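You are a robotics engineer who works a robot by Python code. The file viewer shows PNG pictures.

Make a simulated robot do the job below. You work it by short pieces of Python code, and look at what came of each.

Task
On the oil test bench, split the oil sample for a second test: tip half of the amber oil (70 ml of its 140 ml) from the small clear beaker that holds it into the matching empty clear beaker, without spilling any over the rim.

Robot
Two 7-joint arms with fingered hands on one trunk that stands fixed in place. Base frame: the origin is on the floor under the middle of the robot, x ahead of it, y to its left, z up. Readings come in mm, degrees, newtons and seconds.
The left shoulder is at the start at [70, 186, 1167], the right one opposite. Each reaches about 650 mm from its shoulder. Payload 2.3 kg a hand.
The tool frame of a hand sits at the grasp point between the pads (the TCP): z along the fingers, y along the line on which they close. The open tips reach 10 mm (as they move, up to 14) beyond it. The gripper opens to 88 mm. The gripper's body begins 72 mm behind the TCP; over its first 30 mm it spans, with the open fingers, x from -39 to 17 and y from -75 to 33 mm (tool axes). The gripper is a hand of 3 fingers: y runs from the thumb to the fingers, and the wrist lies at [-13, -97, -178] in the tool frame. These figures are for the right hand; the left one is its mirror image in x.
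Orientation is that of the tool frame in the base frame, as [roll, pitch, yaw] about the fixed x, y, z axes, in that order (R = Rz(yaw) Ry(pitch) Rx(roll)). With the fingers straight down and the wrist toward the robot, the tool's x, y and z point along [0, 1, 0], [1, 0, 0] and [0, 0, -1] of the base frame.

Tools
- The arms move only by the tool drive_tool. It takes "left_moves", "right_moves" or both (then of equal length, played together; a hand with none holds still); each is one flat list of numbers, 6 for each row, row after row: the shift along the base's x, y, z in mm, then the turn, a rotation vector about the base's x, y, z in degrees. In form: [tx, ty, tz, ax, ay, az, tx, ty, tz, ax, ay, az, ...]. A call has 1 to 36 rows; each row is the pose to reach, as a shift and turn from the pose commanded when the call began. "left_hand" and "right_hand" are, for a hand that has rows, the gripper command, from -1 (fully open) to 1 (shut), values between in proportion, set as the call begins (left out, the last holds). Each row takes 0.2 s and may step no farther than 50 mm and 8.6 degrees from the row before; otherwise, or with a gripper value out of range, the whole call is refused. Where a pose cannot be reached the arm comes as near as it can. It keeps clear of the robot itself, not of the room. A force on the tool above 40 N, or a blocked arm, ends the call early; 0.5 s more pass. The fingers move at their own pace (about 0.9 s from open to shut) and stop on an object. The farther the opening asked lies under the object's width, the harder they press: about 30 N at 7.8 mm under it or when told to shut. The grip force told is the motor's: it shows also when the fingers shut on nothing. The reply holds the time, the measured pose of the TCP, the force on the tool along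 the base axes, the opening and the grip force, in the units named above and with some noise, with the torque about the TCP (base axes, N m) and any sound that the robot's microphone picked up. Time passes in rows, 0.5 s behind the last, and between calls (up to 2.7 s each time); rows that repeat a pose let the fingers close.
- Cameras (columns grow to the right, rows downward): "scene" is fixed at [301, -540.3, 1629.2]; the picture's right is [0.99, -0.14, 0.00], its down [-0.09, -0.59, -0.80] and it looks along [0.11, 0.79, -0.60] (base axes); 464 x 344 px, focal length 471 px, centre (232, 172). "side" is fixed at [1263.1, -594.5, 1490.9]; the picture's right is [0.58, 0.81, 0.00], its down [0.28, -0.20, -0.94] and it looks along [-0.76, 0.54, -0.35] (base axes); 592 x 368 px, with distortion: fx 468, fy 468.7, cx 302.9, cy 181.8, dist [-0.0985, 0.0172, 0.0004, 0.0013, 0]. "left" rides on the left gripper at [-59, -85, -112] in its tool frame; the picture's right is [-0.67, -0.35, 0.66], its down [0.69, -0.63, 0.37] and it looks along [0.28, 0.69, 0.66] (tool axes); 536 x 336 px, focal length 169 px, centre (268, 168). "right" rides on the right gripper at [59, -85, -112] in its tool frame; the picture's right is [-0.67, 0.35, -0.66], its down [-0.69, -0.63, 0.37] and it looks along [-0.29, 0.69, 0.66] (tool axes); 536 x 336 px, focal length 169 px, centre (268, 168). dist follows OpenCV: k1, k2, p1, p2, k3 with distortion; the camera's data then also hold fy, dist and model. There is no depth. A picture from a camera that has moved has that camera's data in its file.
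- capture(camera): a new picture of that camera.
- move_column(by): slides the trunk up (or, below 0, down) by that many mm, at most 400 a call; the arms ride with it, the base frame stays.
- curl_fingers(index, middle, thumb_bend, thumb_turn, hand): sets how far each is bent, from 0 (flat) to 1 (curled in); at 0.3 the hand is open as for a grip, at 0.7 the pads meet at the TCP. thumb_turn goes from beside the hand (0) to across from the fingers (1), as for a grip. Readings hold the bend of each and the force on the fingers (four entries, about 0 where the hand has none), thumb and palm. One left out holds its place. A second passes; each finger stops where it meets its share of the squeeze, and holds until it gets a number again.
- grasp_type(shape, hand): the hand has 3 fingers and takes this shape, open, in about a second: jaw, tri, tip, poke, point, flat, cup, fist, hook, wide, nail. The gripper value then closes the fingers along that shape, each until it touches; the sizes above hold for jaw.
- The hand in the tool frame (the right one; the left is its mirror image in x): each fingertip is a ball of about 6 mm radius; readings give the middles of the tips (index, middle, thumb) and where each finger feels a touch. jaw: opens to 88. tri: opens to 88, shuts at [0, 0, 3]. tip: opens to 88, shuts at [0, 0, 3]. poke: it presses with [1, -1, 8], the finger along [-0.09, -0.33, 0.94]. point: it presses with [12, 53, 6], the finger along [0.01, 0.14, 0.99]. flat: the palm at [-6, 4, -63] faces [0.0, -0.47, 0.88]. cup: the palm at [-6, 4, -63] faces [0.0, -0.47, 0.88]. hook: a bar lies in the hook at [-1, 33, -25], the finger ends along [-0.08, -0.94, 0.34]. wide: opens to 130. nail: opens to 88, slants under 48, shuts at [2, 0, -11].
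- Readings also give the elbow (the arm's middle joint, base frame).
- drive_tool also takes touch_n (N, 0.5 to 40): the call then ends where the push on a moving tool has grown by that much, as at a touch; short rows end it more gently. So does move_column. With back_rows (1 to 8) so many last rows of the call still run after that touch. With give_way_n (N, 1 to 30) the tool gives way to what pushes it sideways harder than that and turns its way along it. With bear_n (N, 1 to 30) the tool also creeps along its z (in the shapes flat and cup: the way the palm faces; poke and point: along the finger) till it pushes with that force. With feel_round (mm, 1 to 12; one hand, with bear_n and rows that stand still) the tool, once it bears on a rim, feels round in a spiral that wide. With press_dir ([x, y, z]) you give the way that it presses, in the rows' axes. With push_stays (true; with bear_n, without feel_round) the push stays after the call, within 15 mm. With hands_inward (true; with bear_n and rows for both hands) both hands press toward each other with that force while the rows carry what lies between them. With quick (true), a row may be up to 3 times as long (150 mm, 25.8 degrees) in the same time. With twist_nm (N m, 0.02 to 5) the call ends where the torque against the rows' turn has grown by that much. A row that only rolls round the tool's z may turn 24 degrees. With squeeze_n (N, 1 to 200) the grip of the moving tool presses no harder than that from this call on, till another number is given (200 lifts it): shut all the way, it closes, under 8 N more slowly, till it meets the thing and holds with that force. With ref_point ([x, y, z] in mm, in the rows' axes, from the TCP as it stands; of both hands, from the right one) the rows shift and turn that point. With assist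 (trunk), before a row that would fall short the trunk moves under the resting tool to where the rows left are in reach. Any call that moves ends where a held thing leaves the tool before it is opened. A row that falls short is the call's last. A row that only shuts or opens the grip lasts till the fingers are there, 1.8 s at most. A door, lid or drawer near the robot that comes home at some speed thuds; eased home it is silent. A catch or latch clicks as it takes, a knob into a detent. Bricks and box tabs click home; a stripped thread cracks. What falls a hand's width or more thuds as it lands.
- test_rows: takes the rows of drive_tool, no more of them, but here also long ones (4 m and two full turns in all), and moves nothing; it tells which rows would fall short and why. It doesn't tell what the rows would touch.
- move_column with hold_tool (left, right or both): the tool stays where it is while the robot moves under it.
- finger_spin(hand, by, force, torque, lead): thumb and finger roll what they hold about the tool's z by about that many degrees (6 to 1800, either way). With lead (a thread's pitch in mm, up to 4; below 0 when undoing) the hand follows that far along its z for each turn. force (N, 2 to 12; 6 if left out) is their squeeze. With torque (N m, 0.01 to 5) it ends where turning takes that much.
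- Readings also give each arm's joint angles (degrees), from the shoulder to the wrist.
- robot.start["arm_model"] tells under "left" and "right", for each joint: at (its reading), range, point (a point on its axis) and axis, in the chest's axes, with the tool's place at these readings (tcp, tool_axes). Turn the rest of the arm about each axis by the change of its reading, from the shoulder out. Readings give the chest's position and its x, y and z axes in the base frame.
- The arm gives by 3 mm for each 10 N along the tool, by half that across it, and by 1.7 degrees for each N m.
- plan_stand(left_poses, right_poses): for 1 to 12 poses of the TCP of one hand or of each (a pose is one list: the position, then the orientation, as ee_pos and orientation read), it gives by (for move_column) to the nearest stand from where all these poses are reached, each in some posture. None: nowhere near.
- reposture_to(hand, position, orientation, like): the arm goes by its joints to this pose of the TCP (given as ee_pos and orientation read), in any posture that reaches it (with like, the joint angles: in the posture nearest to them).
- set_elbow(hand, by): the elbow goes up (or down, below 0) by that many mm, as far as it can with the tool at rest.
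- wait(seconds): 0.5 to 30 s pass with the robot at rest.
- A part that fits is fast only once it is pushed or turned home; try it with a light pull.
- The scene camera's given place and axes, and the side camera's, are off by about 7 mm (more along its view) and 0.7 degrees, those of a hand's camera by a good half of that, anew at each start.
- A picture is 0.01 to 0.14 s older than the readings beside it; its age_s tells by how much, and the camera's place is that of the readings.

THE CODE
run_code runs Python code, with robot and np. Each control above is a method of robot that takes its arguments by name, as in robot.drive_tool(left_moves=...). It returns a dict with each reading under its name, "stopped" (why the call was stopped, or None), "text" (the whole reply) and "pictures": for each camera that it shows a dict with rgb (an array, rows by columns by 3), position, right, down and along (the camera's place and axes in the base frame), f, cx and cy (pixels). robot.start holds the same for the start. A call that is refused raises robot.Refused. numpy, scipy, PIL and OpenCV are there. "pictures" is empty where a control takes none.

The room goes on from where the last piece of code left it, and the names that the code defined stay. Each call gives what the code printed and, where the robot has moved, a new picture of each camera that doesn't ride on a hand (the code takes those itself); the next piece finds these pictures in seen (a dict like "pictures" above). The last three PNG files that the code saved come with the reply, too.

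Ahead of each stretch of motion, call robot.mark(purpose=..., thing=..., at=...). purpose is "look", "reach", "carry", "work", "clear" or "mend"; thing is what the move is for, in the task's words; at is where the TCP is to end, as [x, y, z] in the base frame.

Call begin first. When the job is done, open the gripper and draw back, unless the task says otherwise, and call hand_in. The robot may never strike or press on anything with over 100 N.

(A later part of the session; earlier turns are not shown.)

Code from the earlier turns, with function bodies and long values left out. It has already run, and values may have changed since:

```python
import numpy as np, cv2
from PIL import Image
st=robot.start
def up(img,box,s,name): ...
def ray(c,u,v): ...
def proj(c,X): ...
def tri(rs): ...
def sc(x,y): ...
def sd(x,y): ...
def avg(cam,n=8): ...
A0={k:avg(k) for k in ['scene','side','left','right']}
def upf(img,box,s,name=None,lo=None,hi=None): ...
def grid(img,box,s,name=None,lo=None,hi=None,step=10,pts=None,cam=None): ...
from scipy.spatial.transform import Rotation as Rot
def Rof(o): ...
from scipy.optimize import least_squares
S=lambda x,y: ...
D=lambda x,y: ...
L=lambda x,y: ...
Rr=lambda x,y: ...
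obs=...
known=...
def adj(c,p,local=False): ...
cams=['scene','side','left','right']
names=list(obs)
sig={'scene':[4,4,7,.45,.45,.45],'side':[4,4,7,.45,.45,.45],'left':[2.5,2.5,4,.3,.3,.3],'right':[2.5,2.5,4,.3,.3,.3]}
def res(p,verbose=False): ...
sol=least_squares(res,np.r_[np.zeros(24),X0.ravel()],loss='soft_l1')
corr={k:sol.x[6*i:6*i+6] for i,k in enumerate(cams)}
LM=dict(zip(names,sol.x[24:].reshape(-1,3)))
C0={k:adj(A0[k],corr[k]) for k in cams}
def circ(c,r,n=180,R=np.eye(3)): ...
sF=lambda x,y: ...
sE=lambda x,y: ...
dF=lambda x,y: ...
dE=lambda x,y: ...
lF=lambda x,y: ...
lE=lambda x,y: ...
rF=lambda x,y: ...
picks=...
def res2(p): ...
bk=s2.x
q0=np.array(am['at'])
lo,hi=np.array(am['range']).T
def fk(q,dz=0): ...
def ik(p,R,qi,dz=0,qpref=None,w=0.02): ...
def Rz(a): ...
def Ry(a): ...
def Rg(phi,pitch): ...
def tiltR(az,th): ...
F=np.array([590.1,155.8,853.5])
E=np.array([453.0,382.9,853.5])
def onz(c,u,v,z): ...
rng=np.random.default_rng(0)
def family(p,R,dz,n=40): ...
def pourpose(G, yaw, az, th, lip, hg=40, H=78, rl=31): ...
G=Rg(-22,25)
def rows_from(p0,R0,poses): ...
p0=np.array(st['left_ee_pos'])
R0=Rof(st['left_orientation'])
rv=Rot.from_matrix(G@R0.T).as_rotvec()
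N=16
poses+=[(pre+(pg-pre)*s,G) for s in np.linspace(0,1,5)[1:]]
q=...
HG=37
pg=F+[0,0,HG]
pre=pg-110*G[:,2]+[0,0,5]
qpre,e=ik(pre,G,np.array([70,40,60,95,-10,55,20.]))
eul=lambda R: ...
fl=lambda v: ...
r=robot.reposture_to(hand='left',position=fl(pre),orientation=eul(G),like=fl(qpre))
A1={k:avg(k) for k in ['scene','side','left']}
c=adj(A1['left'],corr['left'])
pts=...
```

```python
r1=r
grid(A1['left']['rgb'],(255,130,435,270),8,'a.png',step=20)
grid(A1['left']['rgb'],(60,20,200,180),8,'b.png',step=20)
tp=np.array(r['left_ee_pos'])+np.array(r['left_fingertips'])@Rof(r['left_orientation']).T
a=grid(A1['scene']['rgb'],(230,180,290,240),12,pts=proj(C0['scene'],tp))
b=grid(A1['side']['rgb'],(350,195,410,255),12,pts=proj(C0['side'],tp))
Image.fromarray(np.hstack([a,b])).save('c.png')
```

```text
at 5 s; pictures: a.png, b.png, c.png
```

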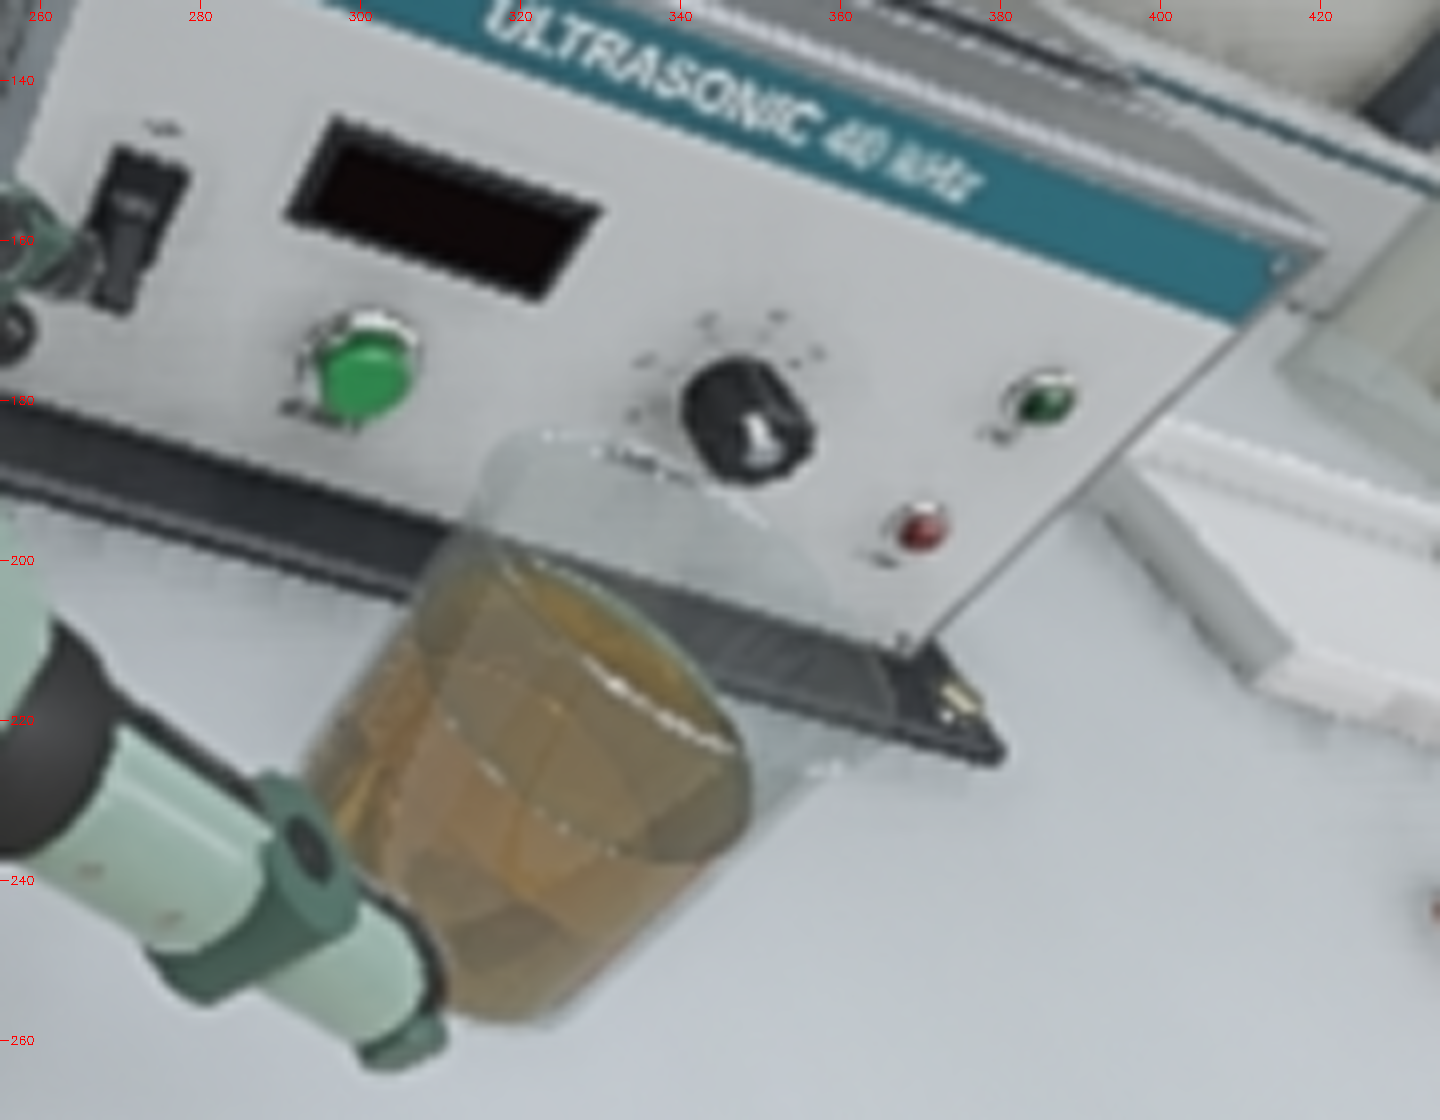

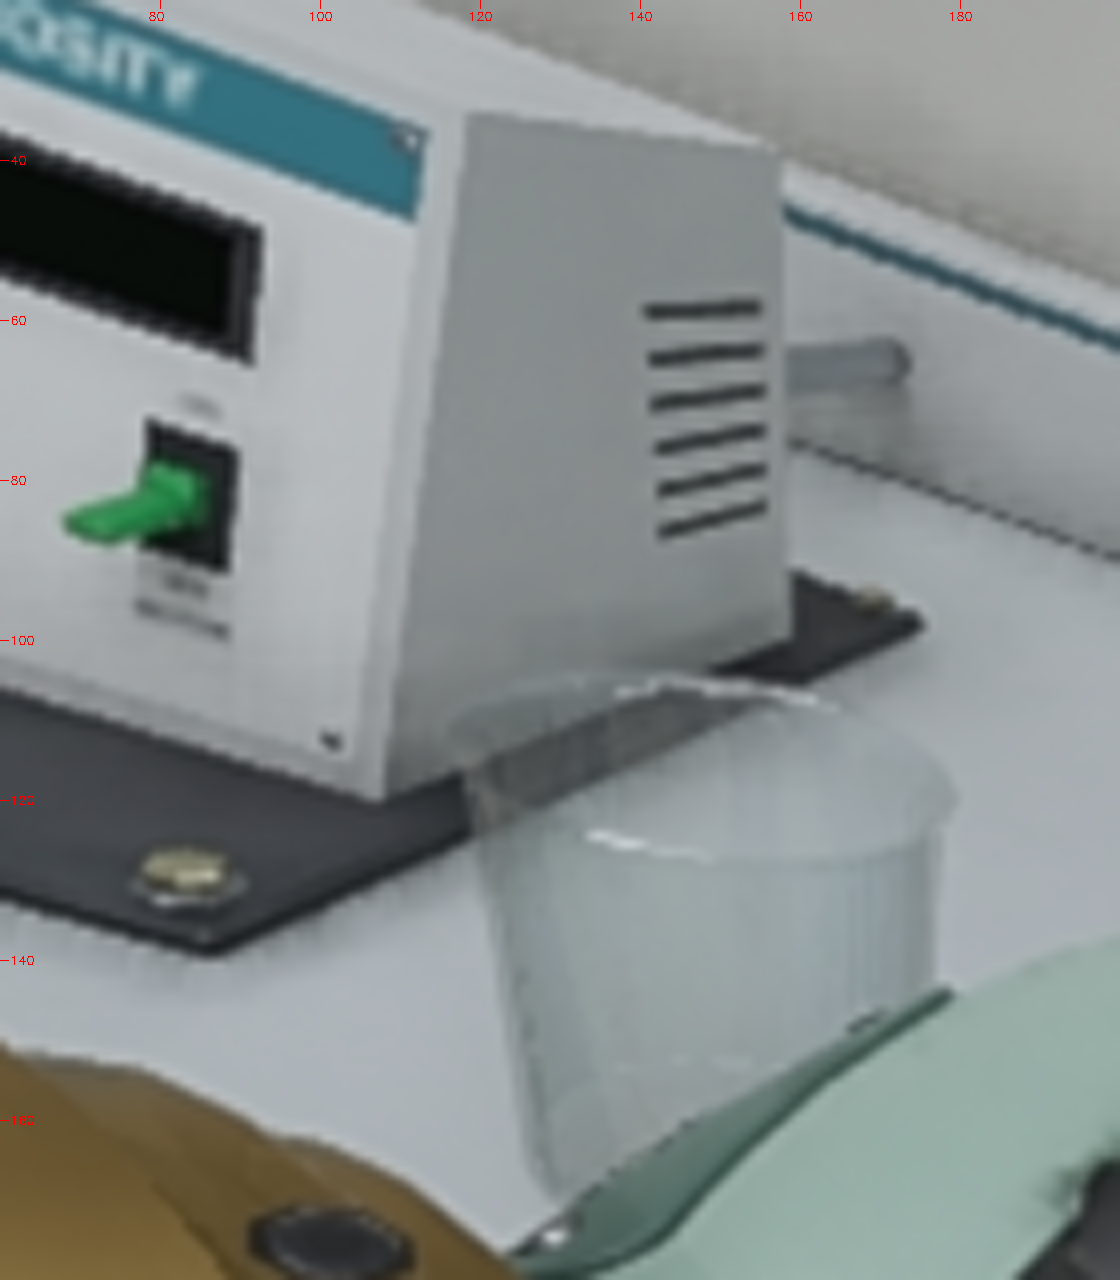

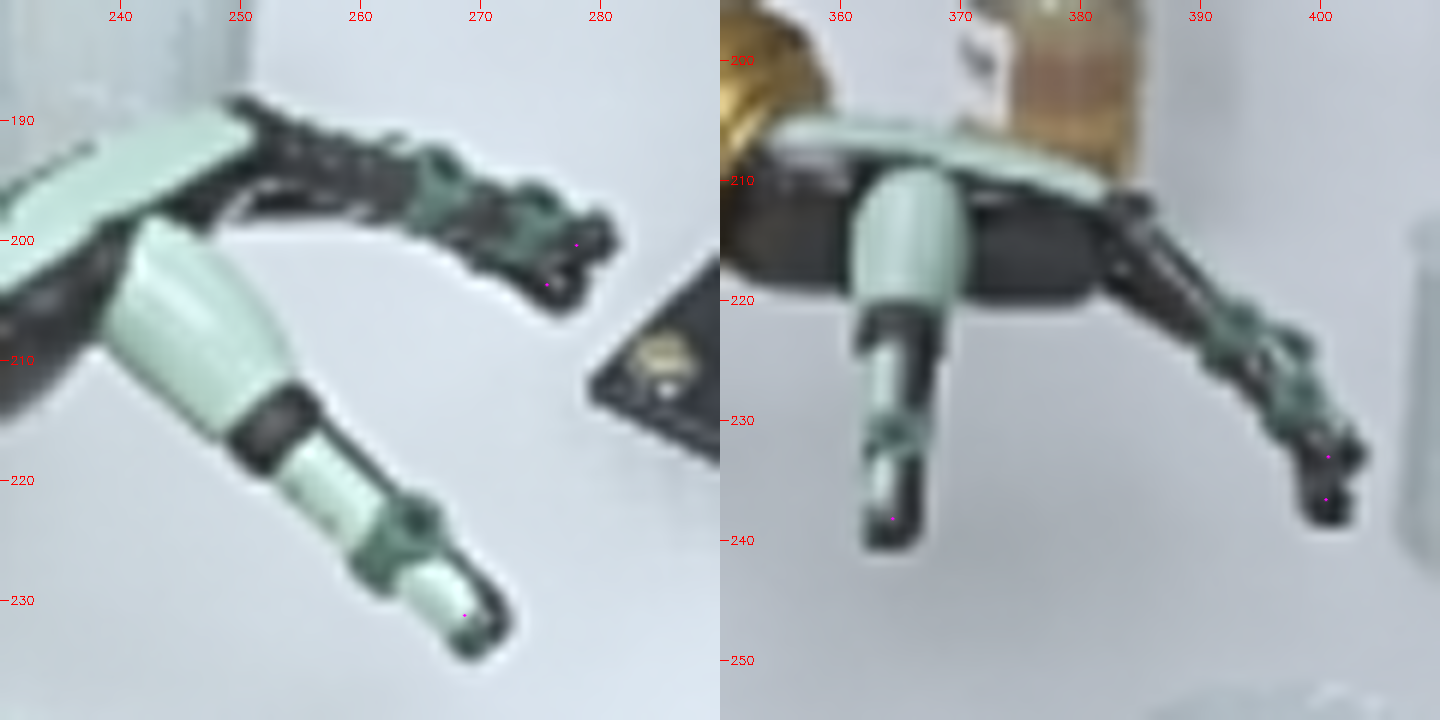

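```python
La=lambda x,y:('left1',255+x/8,130+y/8); Lb=lambda x,y:('left1',60+x/8,20+y/8); Lc=lambda x,y:('left1',x/3,y/3)
add={'uFR':La(958,699),'red':La(922,531),'grn':La(1046,403),'btn':La(364,383),'uTR':La(1325,243),'vFR':Lb(185,868),'vbTR':Lb(468,114),'vbBTR':Lb(782,153),'knob':Lc(1033,290),'uTL':Lc(815,312),'tray':Lc(1307,730)}
for n,o in add.items(): obs[n]=[x for x in obs[n] if x[0]!='left1']+[o]
obs['vBR']=[S(654,249),Lb(873,597)]
names=list(obs)
known+= [('scene',tp[0],(230+590/12,180+240/12)),('scene',tp[1],(230+556/12,180+288/12)),('scene',tp[2],(230+480/12,180+622/12)),
         ('side',tp[2],(350+(893-720)/12,195+523/12)),('side',tp[1],(350+(1326-720)/12,195+503/12)),('side',tp[0],(350+(1338-720)/12,195+455/12))]
views={k:(A0[k],k) for k in cams}; views['left1']=(A1['left'],'left')
def camsof(p): return {v:adj(c,p[6*cams.index(k):6*cams.index(k)+6]) for v,(c,k) in views.items()}
def res(p,verbose=False):
    C=camsof(p)
    X=p[24:].reshape(-1,3); r=[]
    for n,x in zip(names,X):
        for k,u,v in obs[n]:
            e=proj(C[k],x)[0]-(u,v); r+=list(e/0.4)
            if verbose and np.abs(e).max()>0.7: print(n,k,e.round(2))
    for k,x,uv in known:
        e=proj(C[k],x)[0]-uv; r+=list(e/(0.5 if k=='side' else 0.7))
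        if verbose and np.abs(e).max()>0.7: print('tip',k,e.round(2))
    for i,k in enumerate(cams): r+=list(p[6*i:6*i+6]/sig[k])
    zs=[X[names.index(n)][2] for n in ['uFL','uFR','uBR','vFR','vFL']]
    r+=list((np.array(zs)-np.mean(zs))/0.5)
    return np.array(r)
X0=np.array([tri([ray(views[k][0],u,v) for k,u,v in obs[n]])[0] for n in names])
sol=least_squares(res,np.r_[sol.x[:24],X0.ravel()],loss='soft_l1'); res(sol.x,True)
corr={k:sol.x[6*i:6*i+6] for i,k in enumerate(cams)}
for k in cams: print(k,corr[k].round(2))
LM=dict(zip(names,sol.x[24:].reshape(-1,3))); C0=camsof(sol.x)
print(LM['uFL'],LM['vFR'],LM['btn'])
picks[('F','rim')]+=[La(482,470),La(530,428),La(610,428),La(896,700),La(880,750)]
picks[('F','lvl')]+=[La(520,558),La(620,606),La(700,680),La(750,790),La(670,862),La(560,828),La(490,772),La(420,660)]
picks[('F','bot')]+=[La(545,1026),La(490,1026)]
picks[('E','rim')]+=[Lb(443,735),Lb(500,688),Lb(620,667),Lb(780,683),Lb(900,735),Lb(959,795)]
s2=least_squares(res2,bk,diff_step=1e-4); bk=s2.x
print(s2.x.round(2),np.std(s2.fun))
c=C0['left1']
pts=np.vstack([circ([*bk[:2],bk[4]],bk[7],60),circ([*bk[:2],bk[5]],bk[8],60),circ([*bk[:2],bk[6]],bk[9],60),circ([*bk[2:4],bk[4]],bk[7],60),circ([*bk[2:4],bk[5]],bk[8],60)])
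a=grid(c['rgb'],(280,170,380,270),8,step=20,pts=proj(c,pts))
b=grid(c['rgb'],(100,90,200,190),8,step=20,pts=proj(c,pts))
Image.fromarray(np.hstack([a,b])).save('a.png')
```

```text
uTL left [-0.85 -0.12]
vbBTR side [0.1  0.77]
tray right [-0.17  2.19]
uknob scene [-0.16  0.78]
uknob side [ 1.05 -0.25]
tip scene [ 0.11 -0.71]
scene [-0.33  2.69 -0.78 -0.13 -0.02 -0.49]
side [-0.68  2.25 10.59 -0.02 -0.22  0.22]
left [-2.08  1.5  -6.87  0.13  0.1  -0.26]
right [ 0.32 -0.92 -0.28 -0.03  0.03  0.27]
[553.40539498 296.65604259 860.63286667] [388.24759407 476.64163754 861.01824303] [621.20370783 228.67180686 899.88249182]
[587.8  156.   451.27 383.58 854.06 930.48 900.89  31.05  33.85  30.1 ] 0.3654092887277867
at 5 s; pictures: a.png
```

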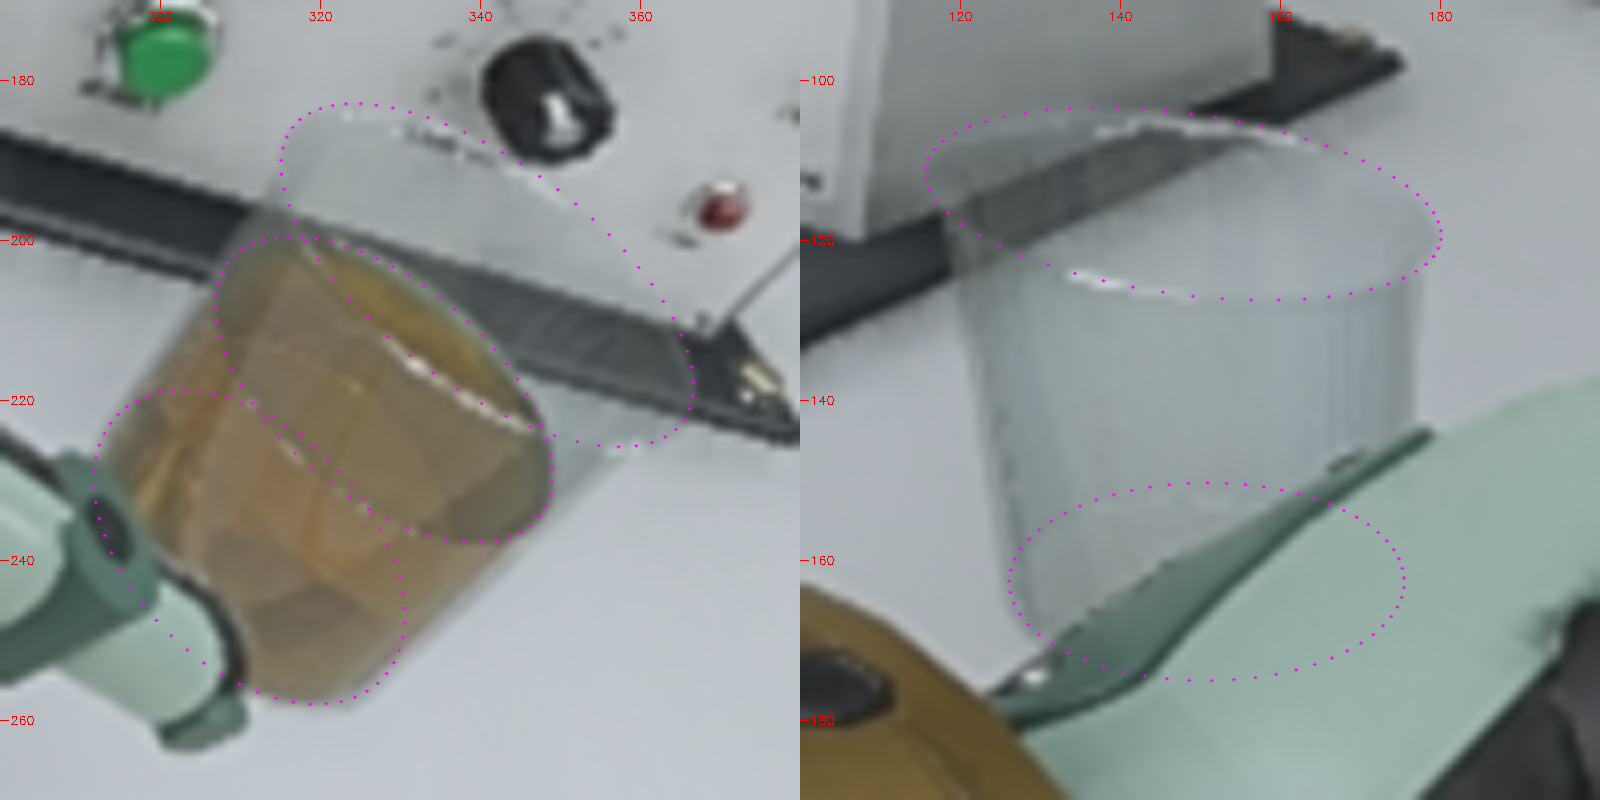

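```python
F=np.array([587.8,156.0,852.0]); E=np.array([451.3,383.6,852.0])
cmd=[pre.copy(),G.copy()]
log=[]
def go(poses,**kw):
    global cmd
    r=robot.drive_tool(left_moves=rows_from(cmd[0],cmd[1],poses),**kw)
    if r['stopped']: 
        print('STOPPED',r['stopped']); cmd=[np.array(r['left_ee_pos']),Rof(r['left_orientation'])]
    else: cmd=[np.array(poses[-1][0],float),poses[-1][1].copy()]
    log.append(r); show(r); return r
def show(r):
    print('\n'.join(l for l in r['text'].split('\n') if not l.startswith(('right_','chest','trunk'))))
ease=lambda n:(1-np.cos(np.linspace(0,np.pi,n+1)[1:]))/2
pg=np.array([F[0],F[1],890.0])
r=go([(pre+(pg-pre)*s,G) for s in ease(8)])
A2={k:avg(k,4) for k in ['left']}
c=adj(A2['left'],corr['left'])
pts=np.vstack([circ([*F[:2],852],32.5,60),circ([*F[:2],930.5],33.8,60),circ([*F[:2],901],30,60)])
grid(c['rgb'],(200,100,400,300),5,'a.png',step=20,pts=proj(c,pts));
```

```text
t: 6.5
left_ee_pos: [588.9, 155.4, 891.0]
left_orientation: [180.0, 64.9, 158.2]
left_wrist_force: [-0.2, -0.2, -0.4]
left_ft_torque: [0.01, -0.01, -0.01]
left_grip_width: 87.8
left_gripper_force: 0.0
left_shape: jaw
left_bend: [0.3, 0.3, 0.3, 0.97]
left_finger forces: [0.0, 0.1, 0.1, 0.0, 0.1, 0.0]
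left_fingertips: [[-5.1, 48.1, 1.6], [9.0, 50.9, 2.5], [-0.2, -50.0, 0.4]]
left_joint angles: [71.2, 20.7, 62.4, 67.5, -0.5, 63.4, 17.9]
left_elbow: [275.0, 247.7, 1086.9]
left joints allow a turn about the tool's z of: [80.0, -130.0]
at 7 s; pictures: scene, side, a.png
```

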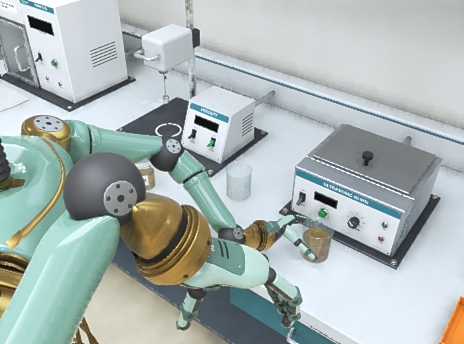

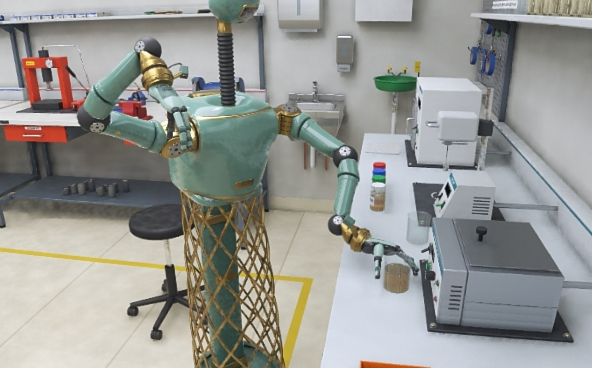

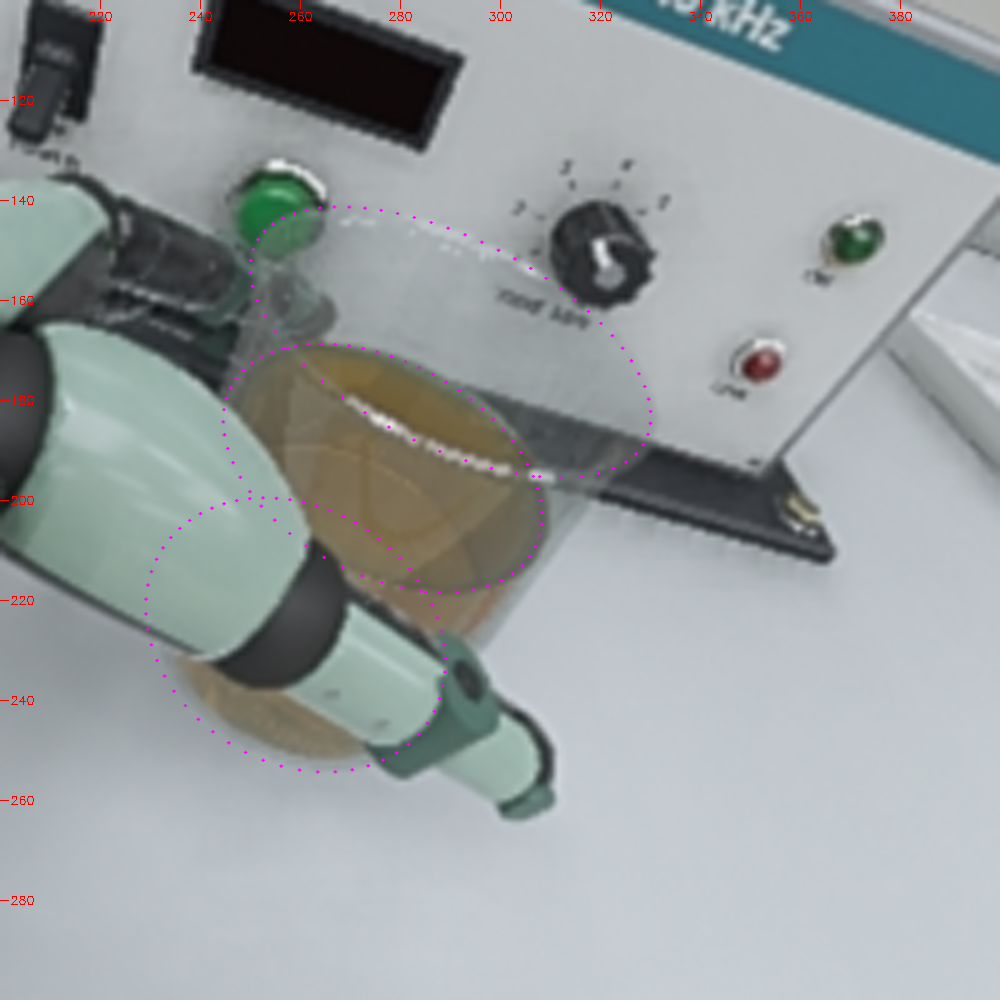

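```python
r=go([(pg,G)]*3,left_hand=1,squeeze_n=18)
rg=r
A3={k:avg(k,4) for k in ['left']}
c=adj(A3['left'],corr['left'])
grid(c['rgb'],(200,100,400,300),5,'a.png',step=20,pts=proj(c,pts));
```

```text
t: 8.2
left_ee_pos: [588.8, 155.3, 891.0]
left_orientation: [180.0, 64.9, 158.2]
left_wrist_force: [-0.1, -1.1, 0.4]
left_mean force: [0.18, -0.02, -0.15]
left_ft_torque: [-0.04, 0.0, -0.01]
left_grip_width: 58.6
left_gripper_force: 18.3
left_shape: jaw
left_bend: [0.43, 0.43, 0.44, 0.99]
left_finger forces: [11.1, 5.6, 0.0, 0.0, 16.8, 0.0]
left_fingertips: [[-4.2, 34.8, 3.0], [9.6, 35.8, 3.3], [0.0, -36.0, 3.5]]
left_touch: [[-4.9, 32.1, 2.8], [8.8, 31.4, 2.8], [0.3, -32.2, 3.1]]
left_joint angles: [71.2, 20.7, 62.4, 67.6, -0.5, 63.4, 17.9]
left_elbow: [275.0, 247.7, 1086.9]
left joints allow a turn about the tool's z of: [80.0, -130.0]
at 8 s; pictures: scene, side, a.png
```

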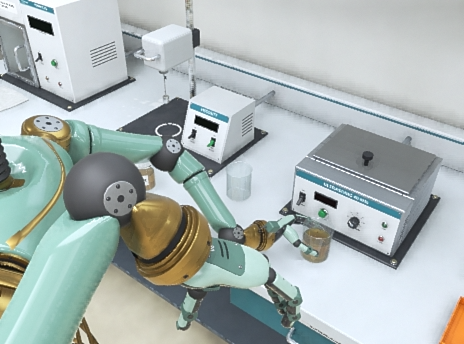

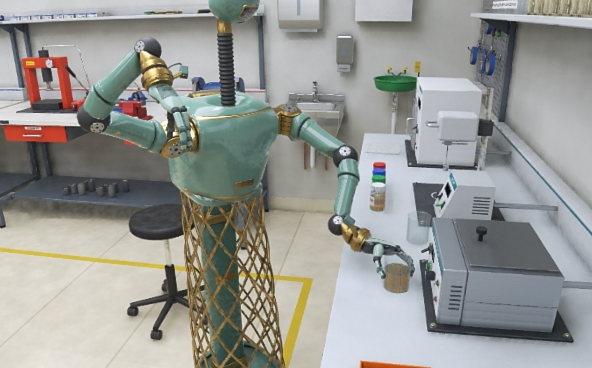

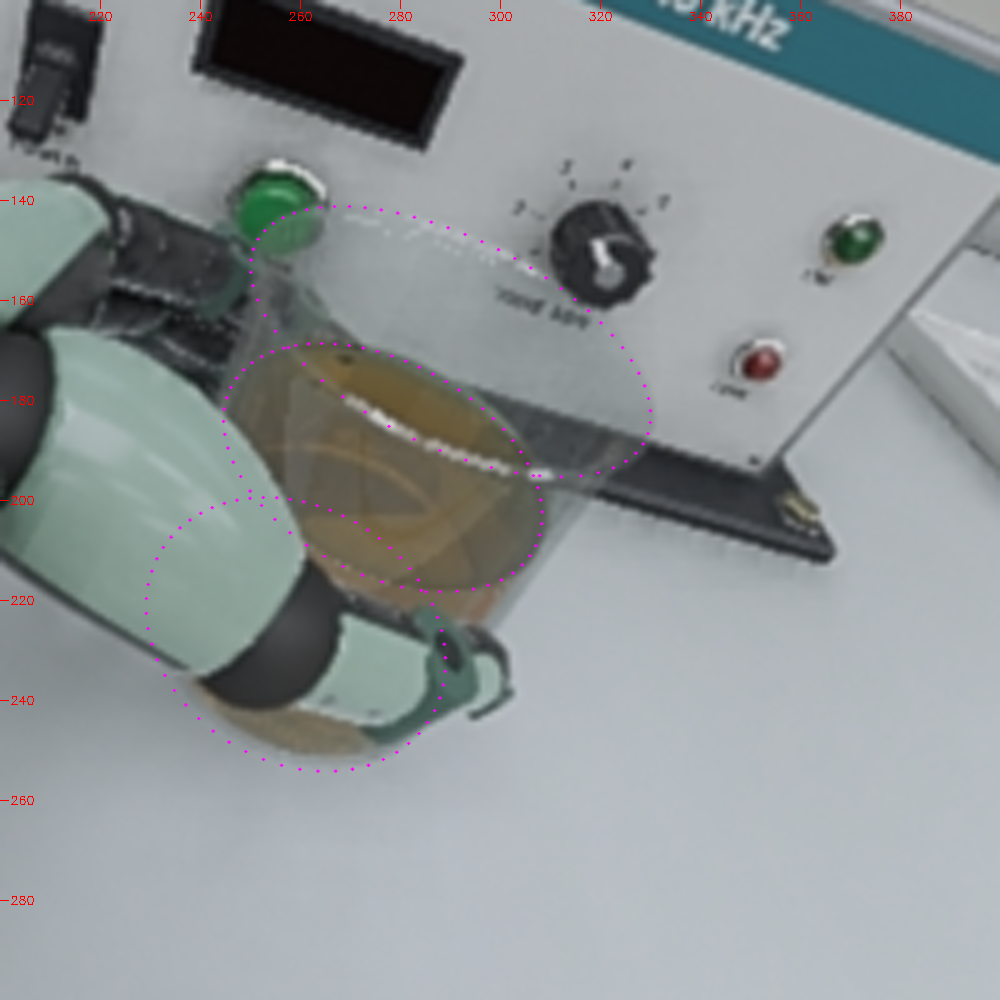

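```python
Rmeas=Rof(rg['left_orientation']); pmeas=np.array(rg['left_ee_pos'])
RI=30.0; ZR=930.5; HB=79.0
def vol(th,r=RI,H=HB):
    x=np.linspace(-r,r,2001); h=np.clip(H-(r-x)*np.tan(np.radians(th)),0,H)
    return np.trapezoid(h*2*np.sqrt(r*r-x*x),x)/1000
print([(t,round(vol(t),1)) for t in range(42,70,2)])
# beaker frame (origin: rim centre) relative to the commanded tool pose
rim0=np.array([F[0],F[1],ZR]); off=pg-rim0
def dvec(az): return np.array([np.cos(np.radians(az)),np.sin(np.radians(az)),0])
def bpose(rim,yaw,az,th):
    T=tiltR(az,th)@Rz(yaw); return rim+T@off,T@G
def lippose(lip,yaw,az,th): return bpose(lip-tiltR(az,th)@(RI*dvec(az)),yaw,az,th)
bpts=np.vstack([circ([0,0,-h],32.5,48) for h in np.linspace(3,80,20)]+[circ([0,0,0],34,48),circ([0,0,-80],16,24)])
bpts_t=(bpts-off)@G
hand=np.array([[0,-36,3.5,8],[0,-45,-14,11],[0,-47,-30,10],[0,-45,-45,12],[0,-38,-65,16],[0,-30,-85,18],[-4,35,3,8],[10,36,3,8],[-4,45,-12,10],[12,46,-12,10],[-4,47,-30,10],[15,50,-30,10],[0,25,-70,22],[10,-20,-90,32],[13,-45,-115,45],[13,-97,-178,40],[-59,-85,-112,25]],float)
def dcyl(X,c,r,ztop):
    dr=np.hypot(X[:,0]-c[0],X[:,1]-c[1])-r; dz=X[:,2]-ztop
    return np.where((dr>0)&(dz>0),np.hypot(dr,dz),np.maximum(dr,dz))
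def clear(p,R):
    B=p+bpts_t@R.T; Hh=p+hand[:,:3]@R.T
    return dcyl(B,E,34,ZR).min().round(1),(dcyl(Hh,E,34,ZR)-hand[:,3]).min().round(1),(dcyl(Hh,LM['wcap'],28,941)-hand[:,3]).min().round(0)
YAW,AZ=12,-60
def lipat(th,back=14):
    t=np.radians(th); return np.array([E[0],E[1],ZR])-back*dvec(AZ)+[0,0,(34-back)/np.tan(t)+(2.5+7)/np.sin(t)]
q=np.array(rg['left_joint angles'])
for th in [30,38,44,50,56,60,65,70]:
    p,R=lippose(lipat(th),YAW,AZ,th); q,e=ik(p,R,q); pts_=fk(q)[2]
    print(th,lipat(th).round(1),p.round(0),clear(p,R),q.round(0),round(e,1),pts_[5].round(0),pts_[3].round(0))
```

```text
[(42, np.float64(147.0)), (44, np.float64(141.5)), (46, np.float64(135.5)), (48, np.float64(129.2)), (50, np.float64(122.3)), (52, np.float64(114.8)), (54, np.float64(106.7)), (56, np.float64(98.3)), (58, np.float64(90.0)), (60, np.float64(81.8)), (62, np.float64(73.8)), (64, np.float64(66.1)), (66, np.float64(58.7)), (68, np.float64(51.5))]
30 [444.3 395.7 984.1] [421. 436. 964.] (np.float64(7.1), np.float64(10.8), np.float64(70.0)) [ 78.  88.  66. 115. -11.  66. -20.] 0.0 [ 259.  338. 1036.] [  97.  414. 1151.]
38 [444.3 395.7 971.5] [420. 438. 958.] (np.float64(7.2), np.float64(5.9), np.float64(71.0)) [ 78.  85.  65. 114. -12.  71. -26.] 0.0 [ 262.  331. 1028.] [ 107.  412. 1149.]
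44 [444.3 395.7 964.9] [419. 439. 957.] (np.float64(7.1), np.float64(6.8), np.float64(73.0)) [ 78.  84.  65. 114. -12.  74. -30.] 0.0 [ 265.  326. 1025.] [ 113.  411. 1147.]
50 [444.3 395.7 959.7] [419. 439. 957.] (np.float64(7.2), np.float64(9.0), np.float64(77.0)) [ 78.  82.  64. 114. -12.  77. -36.] 0.0 [ 269.  320. 1023.] [ 120.  409. 1145.]
56 [444.3 395.7 955.4] [419. 439. 958.] (np.float64(7.1), np.float64(11.3), np.float64(81.0)) [ 78.  80.  64. 113. -12.  81. -41.] 0.0 [ 272.  315. 1020.] [ 126.  408. 1144.]
60 [444.3 395.7 953. ] [419. 439. 959.] (np.float64(7.2), np.float64(12.7), np.float64(84.0)) [ 78.  79.  63. 113. -13.  83. -44.] 0.0 [ 274.  311. 1019.] [ 131.  406. 1143.]
65 [444.3 395.7 950.3] [420. 438. 960.] (np.float64(7.1), np.float64(14.3), np.float64(88.0)) [ 78.  77.  63. 113. -13.  86. -48.] 0.0 [ 277.  306. 1017.] [ 137.  405. 1142.]
70 [444.3 395.7 947.9] [420. 438. 962.] (np.float64(7.2), np.float64(15.7), np.float64(92.0)) [ 78.  76.  62. 112. -13.  88. -53.] 0.0 [ 280.  301. 1015.] [ 143.  403. 1141.]
at 8 s; pictures: none, as the robot has not moved
```

```python
from scipy.interpolate import CubicSpline, PchipInterpolator
def tpose(p,yaw,th): return np.array(p,float),tiltR(AZ,th)@Rz(yaw)@G
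W=np.array([[*pg,0,0],[584,157,915,0,0],[535,200,968,2,0],[460,295,994,6,0],[418,380,998,10,6],[416,432,986,12,24]],float)
sW=np.r_[0,np.cumsum(np.linalg.norm(np.diff(W[:,:3],axis=0),axis=1))]
sp=PchipInterpolator(sW,W)
carry=[tpose(w[:3],w[3],w[4]) for w in sp(ease(24)*sW[-1])]
q=np.array(rg['left_joint angles']); pp=pg
for p,R in carry:
    q,e=ik(p,R,q); print(p.round(0),round(np.linalg.norm(p-pp)),clear(p,R),q.round(0),round(e,1)); pp=p
pourtest=[lippose(lipat(th),YAW,AZ,th) for th in [32,38,44,50,56,62,68]]
print(robot.test_rows(left_moves=rows_from(*cmd,carry+pourtest))['text'])
```

```text
[588. 156. 892.] 2 (np.float64(197.4), np.float64(144.5), np.float64(300.0)) [71. 20. 63. 66.  0. 62. 17.] 0.0
[587. 156. 897.] 5 (np.float64(197.2), np.float64(144.2), np.float64(300.0)) [72. 21. 63. 68.  1. 63. 17.] 0.0
[586. 156. 905.] 8 (np.float64(196.8), np.float64(143.5), np.float64(300.0)) [74. 22. 63. 71.  1. 64. 16.] 0.0
[584. 157. 915.] 10 (np.float64(196.1), np.float64(142.6), np.float64(299.0)) [75. 24. 63. 75.  2. 66. 15.] 0.0
[579. 160. 926.] 12 (np.float64(191.5), np.float64(139.7), np.float64(296.0)) [77. 26. 63. 79.  3. 68. 14.] 0.0
[571. 166. 939.] 17 (np.float64(181.4), np.float64(132.9), np.float64(289.0)) [79. 29. 63. 86.  3. 70. 13.] 0.0
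[558. 177. 951.] 21 (np.float64(166.0), np.float64(123.0), np.float64(278.0)) [82. 34. 63. 93.  4. 73. 12.] 0.0
[544. 191. 962.] 23 (np.float64(147.2), np.float64(111.8), np.float64(265.0)) [ 84.  39.  62. 100.   3.  76.  12.] 0.0
[530. 205. 971.] 22 (np.float64(128.4), np.float64(99.3), np.float64(251.0)) [ 85.  44.  62. 106.   3.  78.  11.] 0.0
[515. 221. 978.] 23 (np.float64(108.2), np.float64(83.1), np.float64(233.0)) [ 87.  49.  61. 112.   2.  79.  11.] 0.0
[500. 240. 984.] 25 (np.float64(86.3), np.float64(67.9), np.float64(213.0)) [ 88.  55.  60. 117.   0.  80.  10.] 0.0
[484. 260. 989.] 26 (np.float64(64.4), np.float64(56.7), np.float64(192.0)) [ 90.  61.  58. 122.  -2.  79.   9.] 0.0
[469. 280. 992.] 26 (np.float64(44.4), np.float64(50.6), np.float64(171.0)) [ 91.  67.  57. 125.  -4.  77.   8.] 0.0
[456. 301. 994.] 24 (np.float64(29.5), np.float64(47.9), np.float64(152.0)) [ 92.  74.  56. 127.  -6.  75.   6.] 0.0
[443. 321. 996.] 24 (np.float64(26.2), np.float64(47.4), np.float64(133.0)) [ 92.  80.  56. 129.  -7.  72.   4.] 0.0
[431. 341. 997.] 23 (np.float64(26.8), np.float64(49.2), np.float64(117.0)) [ 93.  86.  55. 130.  -8.  69.   1.] 0.0
[422. 360. 998.] 21 (np.float64(26.1), np.float64(50.7), np.float64(105.0)) [ 93.  91.  56. 130.  -8.  66.  -2.] 0.0
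[418. 378. 998.] 18 (np.float64(25.0), np.float64(52.4), np.float64(96.0)) [ 94.  94.  57. 128.  -8.  63.  -6.] 0.0
[417. 393. 997.] 16 (np.float64(22.4), np.float64(53.7), np.float64(90.0)) [ 94.  95.  57. 126.  -8.  62.  -9.] 0.0
[417. 407. 994.] 14 (np.float64(17.4), np.float64(47.6), np.float64(86.0)) [ 93.  95.  58. 124.  -7.  62. -13.] 0.0
[416. 418. 991.] 11 (np.float64(12.7), np.float64(42.1), np.float64(83.0)) [ 93.  95.  58. 123.  -7.  62. -17.] 0.0
[416. 426. 988.] 8 (np.float64(10.2), np.float64(38.0), np.float64(81.0)) [ 93.  94.  58. 121.  -8.  63. -19.] 0.0
[416. 430. 987.] 5 (np.float64(12.4), np.float64(35.7), np.float64(80.0)) [ 93.  94.  58. 120.  -8.  63. -20.] 0.0
[416. 432. 986.] 2 (np.float64(13.7), np.float64(35.0), np.float64(79.0)) [ 93.  94.  58. 120.  -8.  63. -21.] 0.0
every row is in reach
left fingertips at the last pose, as now bent (base frame): [[440.0, 456.0, 985.0], [430.0, 466.0, 984.0], [407.0, 419.0, 934.0]]
at 8 s; pictures: scene, side
```

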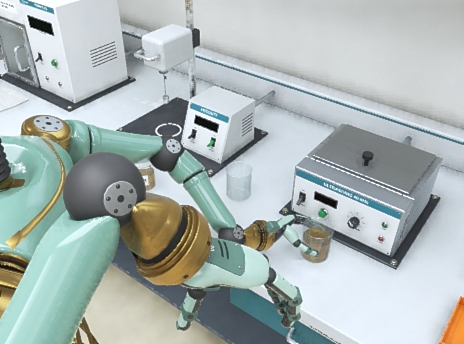

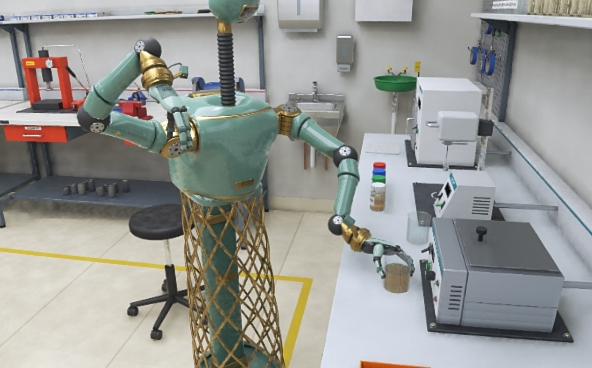

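```python
W=np.array([[*pg,0,0],[584,157,915,0,0],[535,200,966,2,0],[462,295,992,6,0],[420,380,998,10,4],[411,441,991,12,24]],float)
sW=np.r_[0,np.cumsum(np.linalg.norm(np.diff(W[:,:3],axis=0),axis=1))]
sp=PchipInterpolator(sW,W)
carry=[tpose(w[:3],w[3],w[4]) for w in sp(ease(22)*sW[-1])]
print(min(clear(*c)[0] for c in carry))
assert min(clear(*c)[0] for c in carry)>17
robot.mark(purpose='carry',thing='the beaker with the amber oil',at=fl(carry[-1][0]))
r=go(carry+[carry[-1]]*2)
r4=r
A4={k:avg(k,6) for k in ['left','scene','side']}
def held(r):
    p=np.array(r['left_ee_pos']); R=Rof(r['left_orientation'])
    T=R@Rmeas.T; return p+T@(rim0-pmeas),T
def overlay(A,r,name='a.png',box=(200,60,480,336),s=4,extra=None):
    rim,T=held(r)
    pts=np.vstack([circ(rim,33.8,50,T),circ(rim-78.5*T[:,2],32.5,50,T),circ([*E[:2],ZR],33.8,50),circ([*E[:2],852],32.5,50)]+([extra] if extra is not None else []))
    c=adj(A['left'],corr['left']); grid(c['rgb'],box,s,name,step=20,pts=proj(c,pts))
    a=grid(A['scene']['rgb'],(190,115,270,210),8,step=20,pts=proj(C0['scene'],pts))
    b=grid(A['side']['rgb'],(370,160,450,255),8,step=20,pts=proj(C0['side'],pts))
    Image.fromarray(np.hstack([a,b])).save('b.png')
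    print('tilt',np.degrees(np.arccos(T[2,2])).round(2),'rim',rim.round(1))
overlay(A4,r)
```

```text
16.5
Traceback (most recent call last):
  File "code18", line 7, in <module>
    assert min(clear(*c)[0] for c in carry)>17
           ^^^^^^^^^^^^^^^^^^^^^^^^^^^^^^^^^^^
AssertionError
at 8 s; pictures: none, as the robot has not moved
```

```python
W[-1,2]=994; W[-2,2]=999
sW=np.r_[0,np.cumsum(np.linalg.norm(np.diff(W[:,:3],axis=0),axis=1))]
sp=PchipInterpolator(sW,W)
carry=[tpose(w[:3],w[3],w[4]) for w in sp(ease(22)*sW[-1])]
print(min(clear(*c)[0] for c in carry))
assert min(clear(*c)[0] for c in carry)>17
robot.mark(purpose='carry',thing='the beaker with the amber oil',at=fl(carry[-1][0]))
r=go(carry+[carry[-1]]*2)
r4=r
A4={k:avg(k,6) for k in ['left','scene','side']}
def held(r):
    p=np.array(r['left_ee_pos']); R=Rof(r['left_orientation'])
    T=R@Rmeas.T; return p+T@(rim0-pmeas),T
def overlay(A,r,name='a.png',box=(200,60,480,336),s=4,extra=None):
    rim,T=held(r)
    pts=np.vstack([circ(rim,33.8,50,T),circ(rim-78.5*T[:,2],32.5,50,T),circ([*E[:2],ZR],33.8,50),circ([*E[:2],852],32.5,50)]+([extra] if extra is not None else []))
    c=adj(A['left'],corr['left']); grid(c['rgb'],box,s,name,step=20,pts=proj(c,pts))
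    a=grid(A['scene']['rgb'],(190,115,270,210),8,step=20,pts=proj(C0['scene'],pts))
    b=grid(A['side']['rgb'],(370,160,450,255),8,step=20,pts=proj(C0['side'],pts))
    Image.fromarray(np.hstack([a,b])).save('b.png')
    print('tilt',np.degrees(np.arccos(T[2,2])).round(2),'rim',rim.round(1))
overlay(A4,r)
```

```text
18.8
t: 13.7
left_ee_pos: [410.4, 441.1, 993.7]
left_orientation: [153.5, 46.0, 147.8]
left_wrist_force: [-0.2, -1.1, -2.5]
left_mean force: [0.0, -0.08, -1.8]
left_ft_torque: [0.01, 0.03, -0.02]
left_grip_width: 58.2
left_gripper_force: 18.4
left_shape: jaw
left_bend: [0.43, 0.43, 0.44, 0.99]
left_finger forces: [10.7, 6.1, 0.0, 0.1, 17.3, 0.0]
left_fingertips: [[-4.2, 34.8, 3.0], [9.3, 34.4, 2.7], [0.0, -36.0, 3.5]]
left_touch: [[-5.2, 31.9, 2.9], [8.5, 32.0, 2.9], [0.7, -32.0, 3.5]]
left_joint angles: [95.3, 97.7, 57.3, 121.3, -7.2, 60.9, -24.2]
left_elbow: [60.8, 411.9, 1154.7]
left joints allow a turn about the tool's z of: [120.0, -200.0]
tilt 23.78 rim [ 417.2  427.7 1030.2]
at 14 s; pictures: scene, side, a.png, b.png
```

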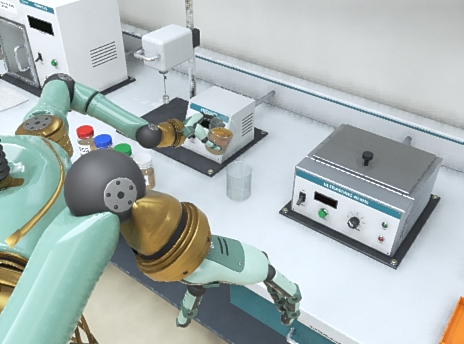

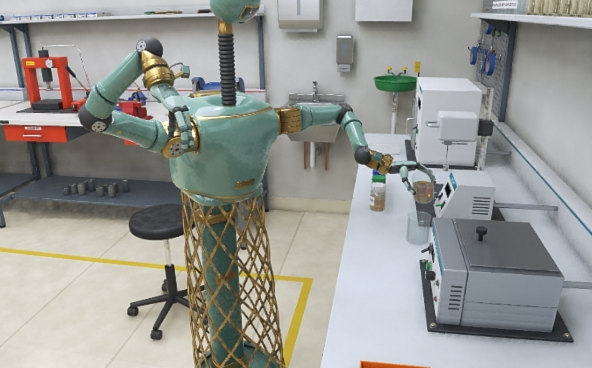

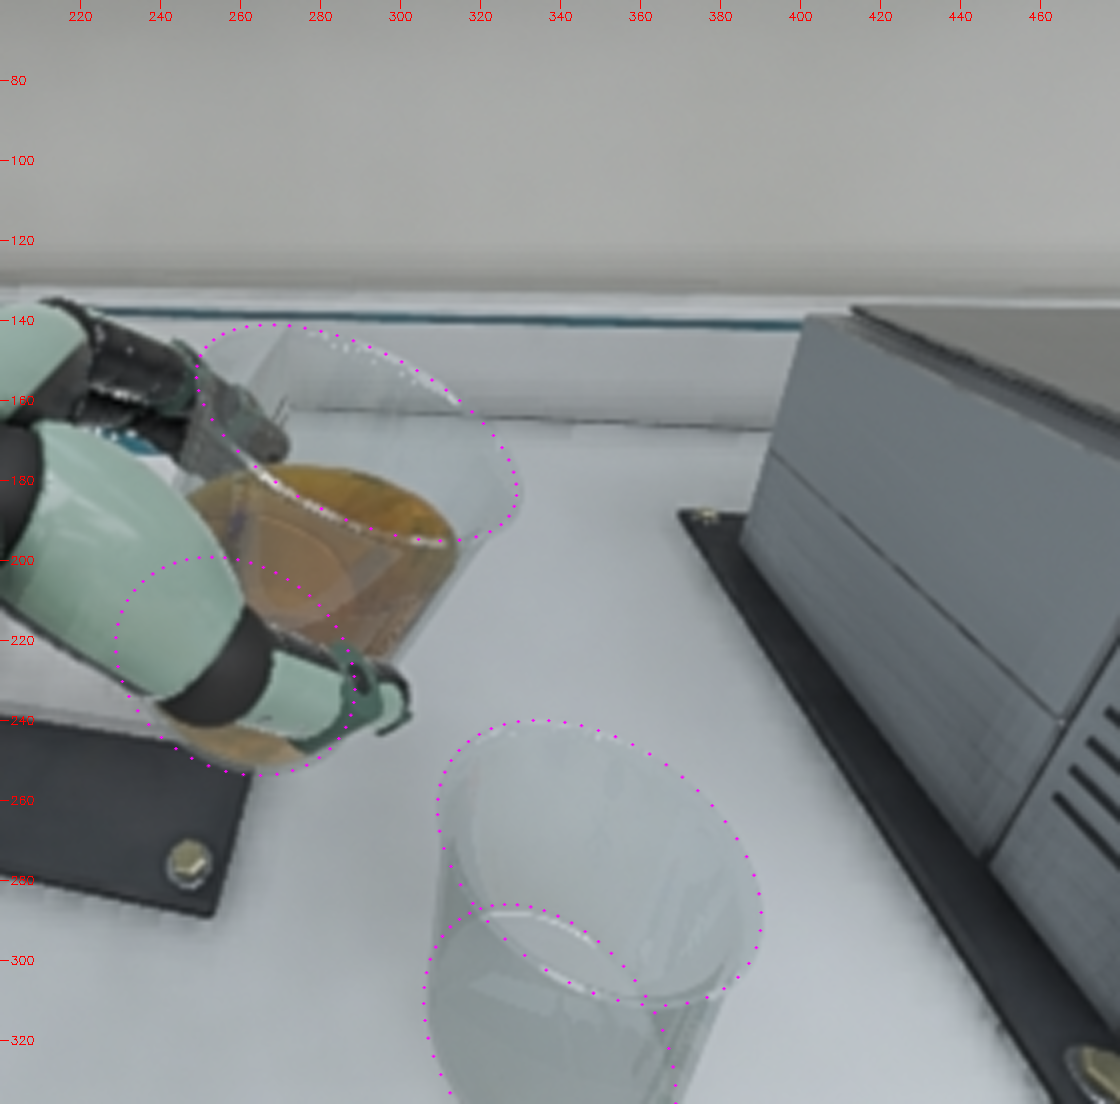

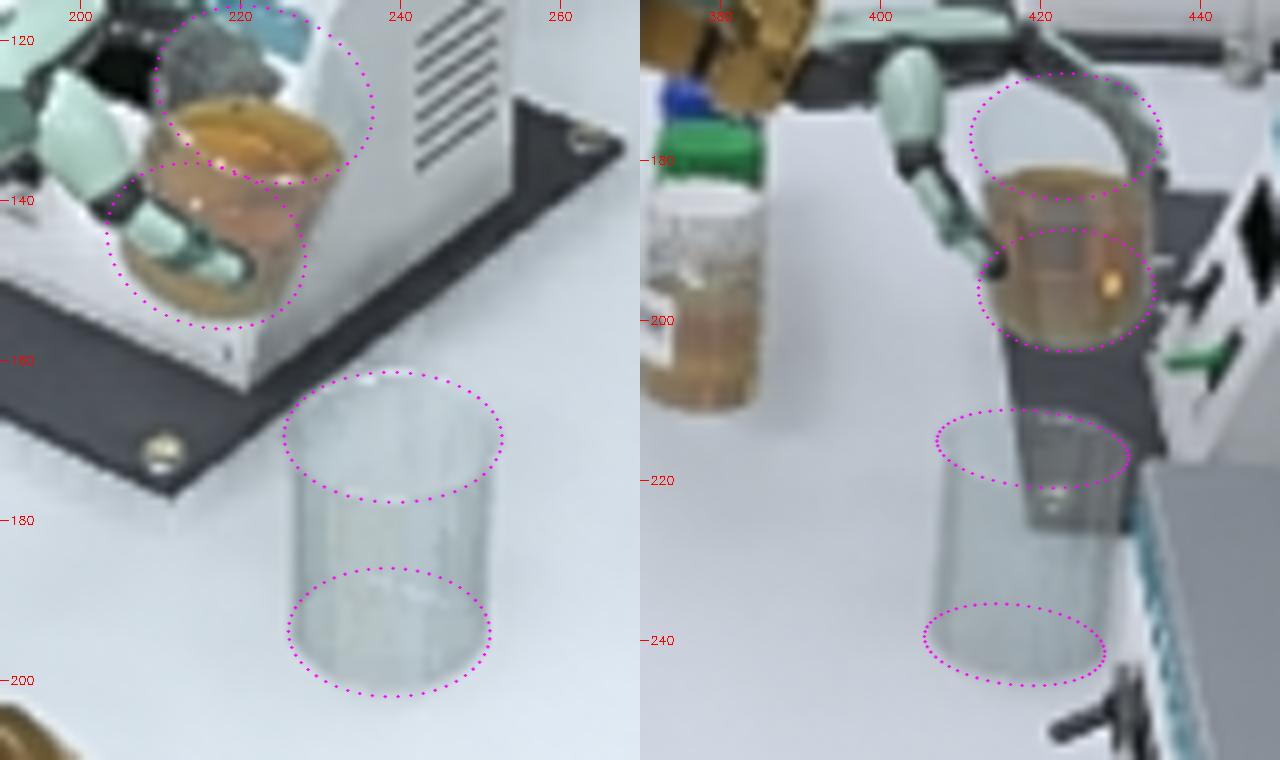

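```python
ths=[25,27.5,30.5,33.5,36.5,39,41,42.7,44.2,45.5,46.7,47.9,49.1,50.3,51.5,52.6,53.5,54]
pstart=cmd[0].copy(); poses=[]
for i,th in enumerate(ths):
    p,R=lippose(lipat(max(th,38)),YAW,AZ,max(th,38)); R=tiltR(AZ,th)@Rz(YAW)@G
    s=min(1,(i+1)/8); s=(1-np.cos(np.pi*s))/2
    poses.append((pstart+(p-pstart)*s,R))
print([tuple(float(x) for x in clear(*c)[:2]) for c in poses])
assert min(min(clear(*c)[:2]) for c in poses)>5
robot.mark(purpose='work',thing='tip half of the amber oil into the empty beaker',at=fl(poses[-1][0]))
r=go(poses); r5=r
A5={k:avg(k,4) for k in ['left','scene','side']}
overlay(A5,r,box=(200,60,480,336))
```

```text
[(26.3, 43.2), (25.4, 38.3), (23.2, 31.3), (19.6, 23.5), (15.5, 16.1), (11.3, 10.2), (8.3, 7.0), (7.1, 6.4), (7.1, 6.9), (7.3, 7.3), (7.1, 7.7), (7.1, 8.2), (7.1, 8.6), (7.2, 9.1), (7.3, 9.6), (7.1, 10.0), (7.1, 10.4), (7.1, 10.5)]
t: 18.3
left_ee_pos: [418.9, 439.7, 956.0]
left_orientation: [139.4, 18.2, 140.0]
left_wrist_force: [-0.3, -0.5, -1.5]
left_ft_torque: [-0.02, 0.02, 0.01]
left_grip_width: 58.2
left_gripper_force: 18.5
left_shape: jaw
left_bend: [0.43, 0.43, 0.44, 0.99]
left_finger forces: [10.6, 5.8, 0.1, 0.0, 17.6, 0.1]
left_fingertips: [[-4.2, 34.8, 3.0], [9.3, 34.4, 2.7], [0.0, -36.0, 3.5]]
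left_touch: [[-5.5, 32.3, 2.9], [9.1, 31.4, 2.0], [0.1, -31.7, 3.4]]
left_joint angles: [90.2, 79.8, 49.5, 114.6, -11.7, 80.9, -36.1]
left_elbow: [129.5, 409.6, 1149.1]
left joints allow a turn about the tool's z of: [70.0, -260.0]
tilt 53.93 rim [434.  412.2 980. ]
at 20 s; pictures: scene, side, a.png, b.png
```

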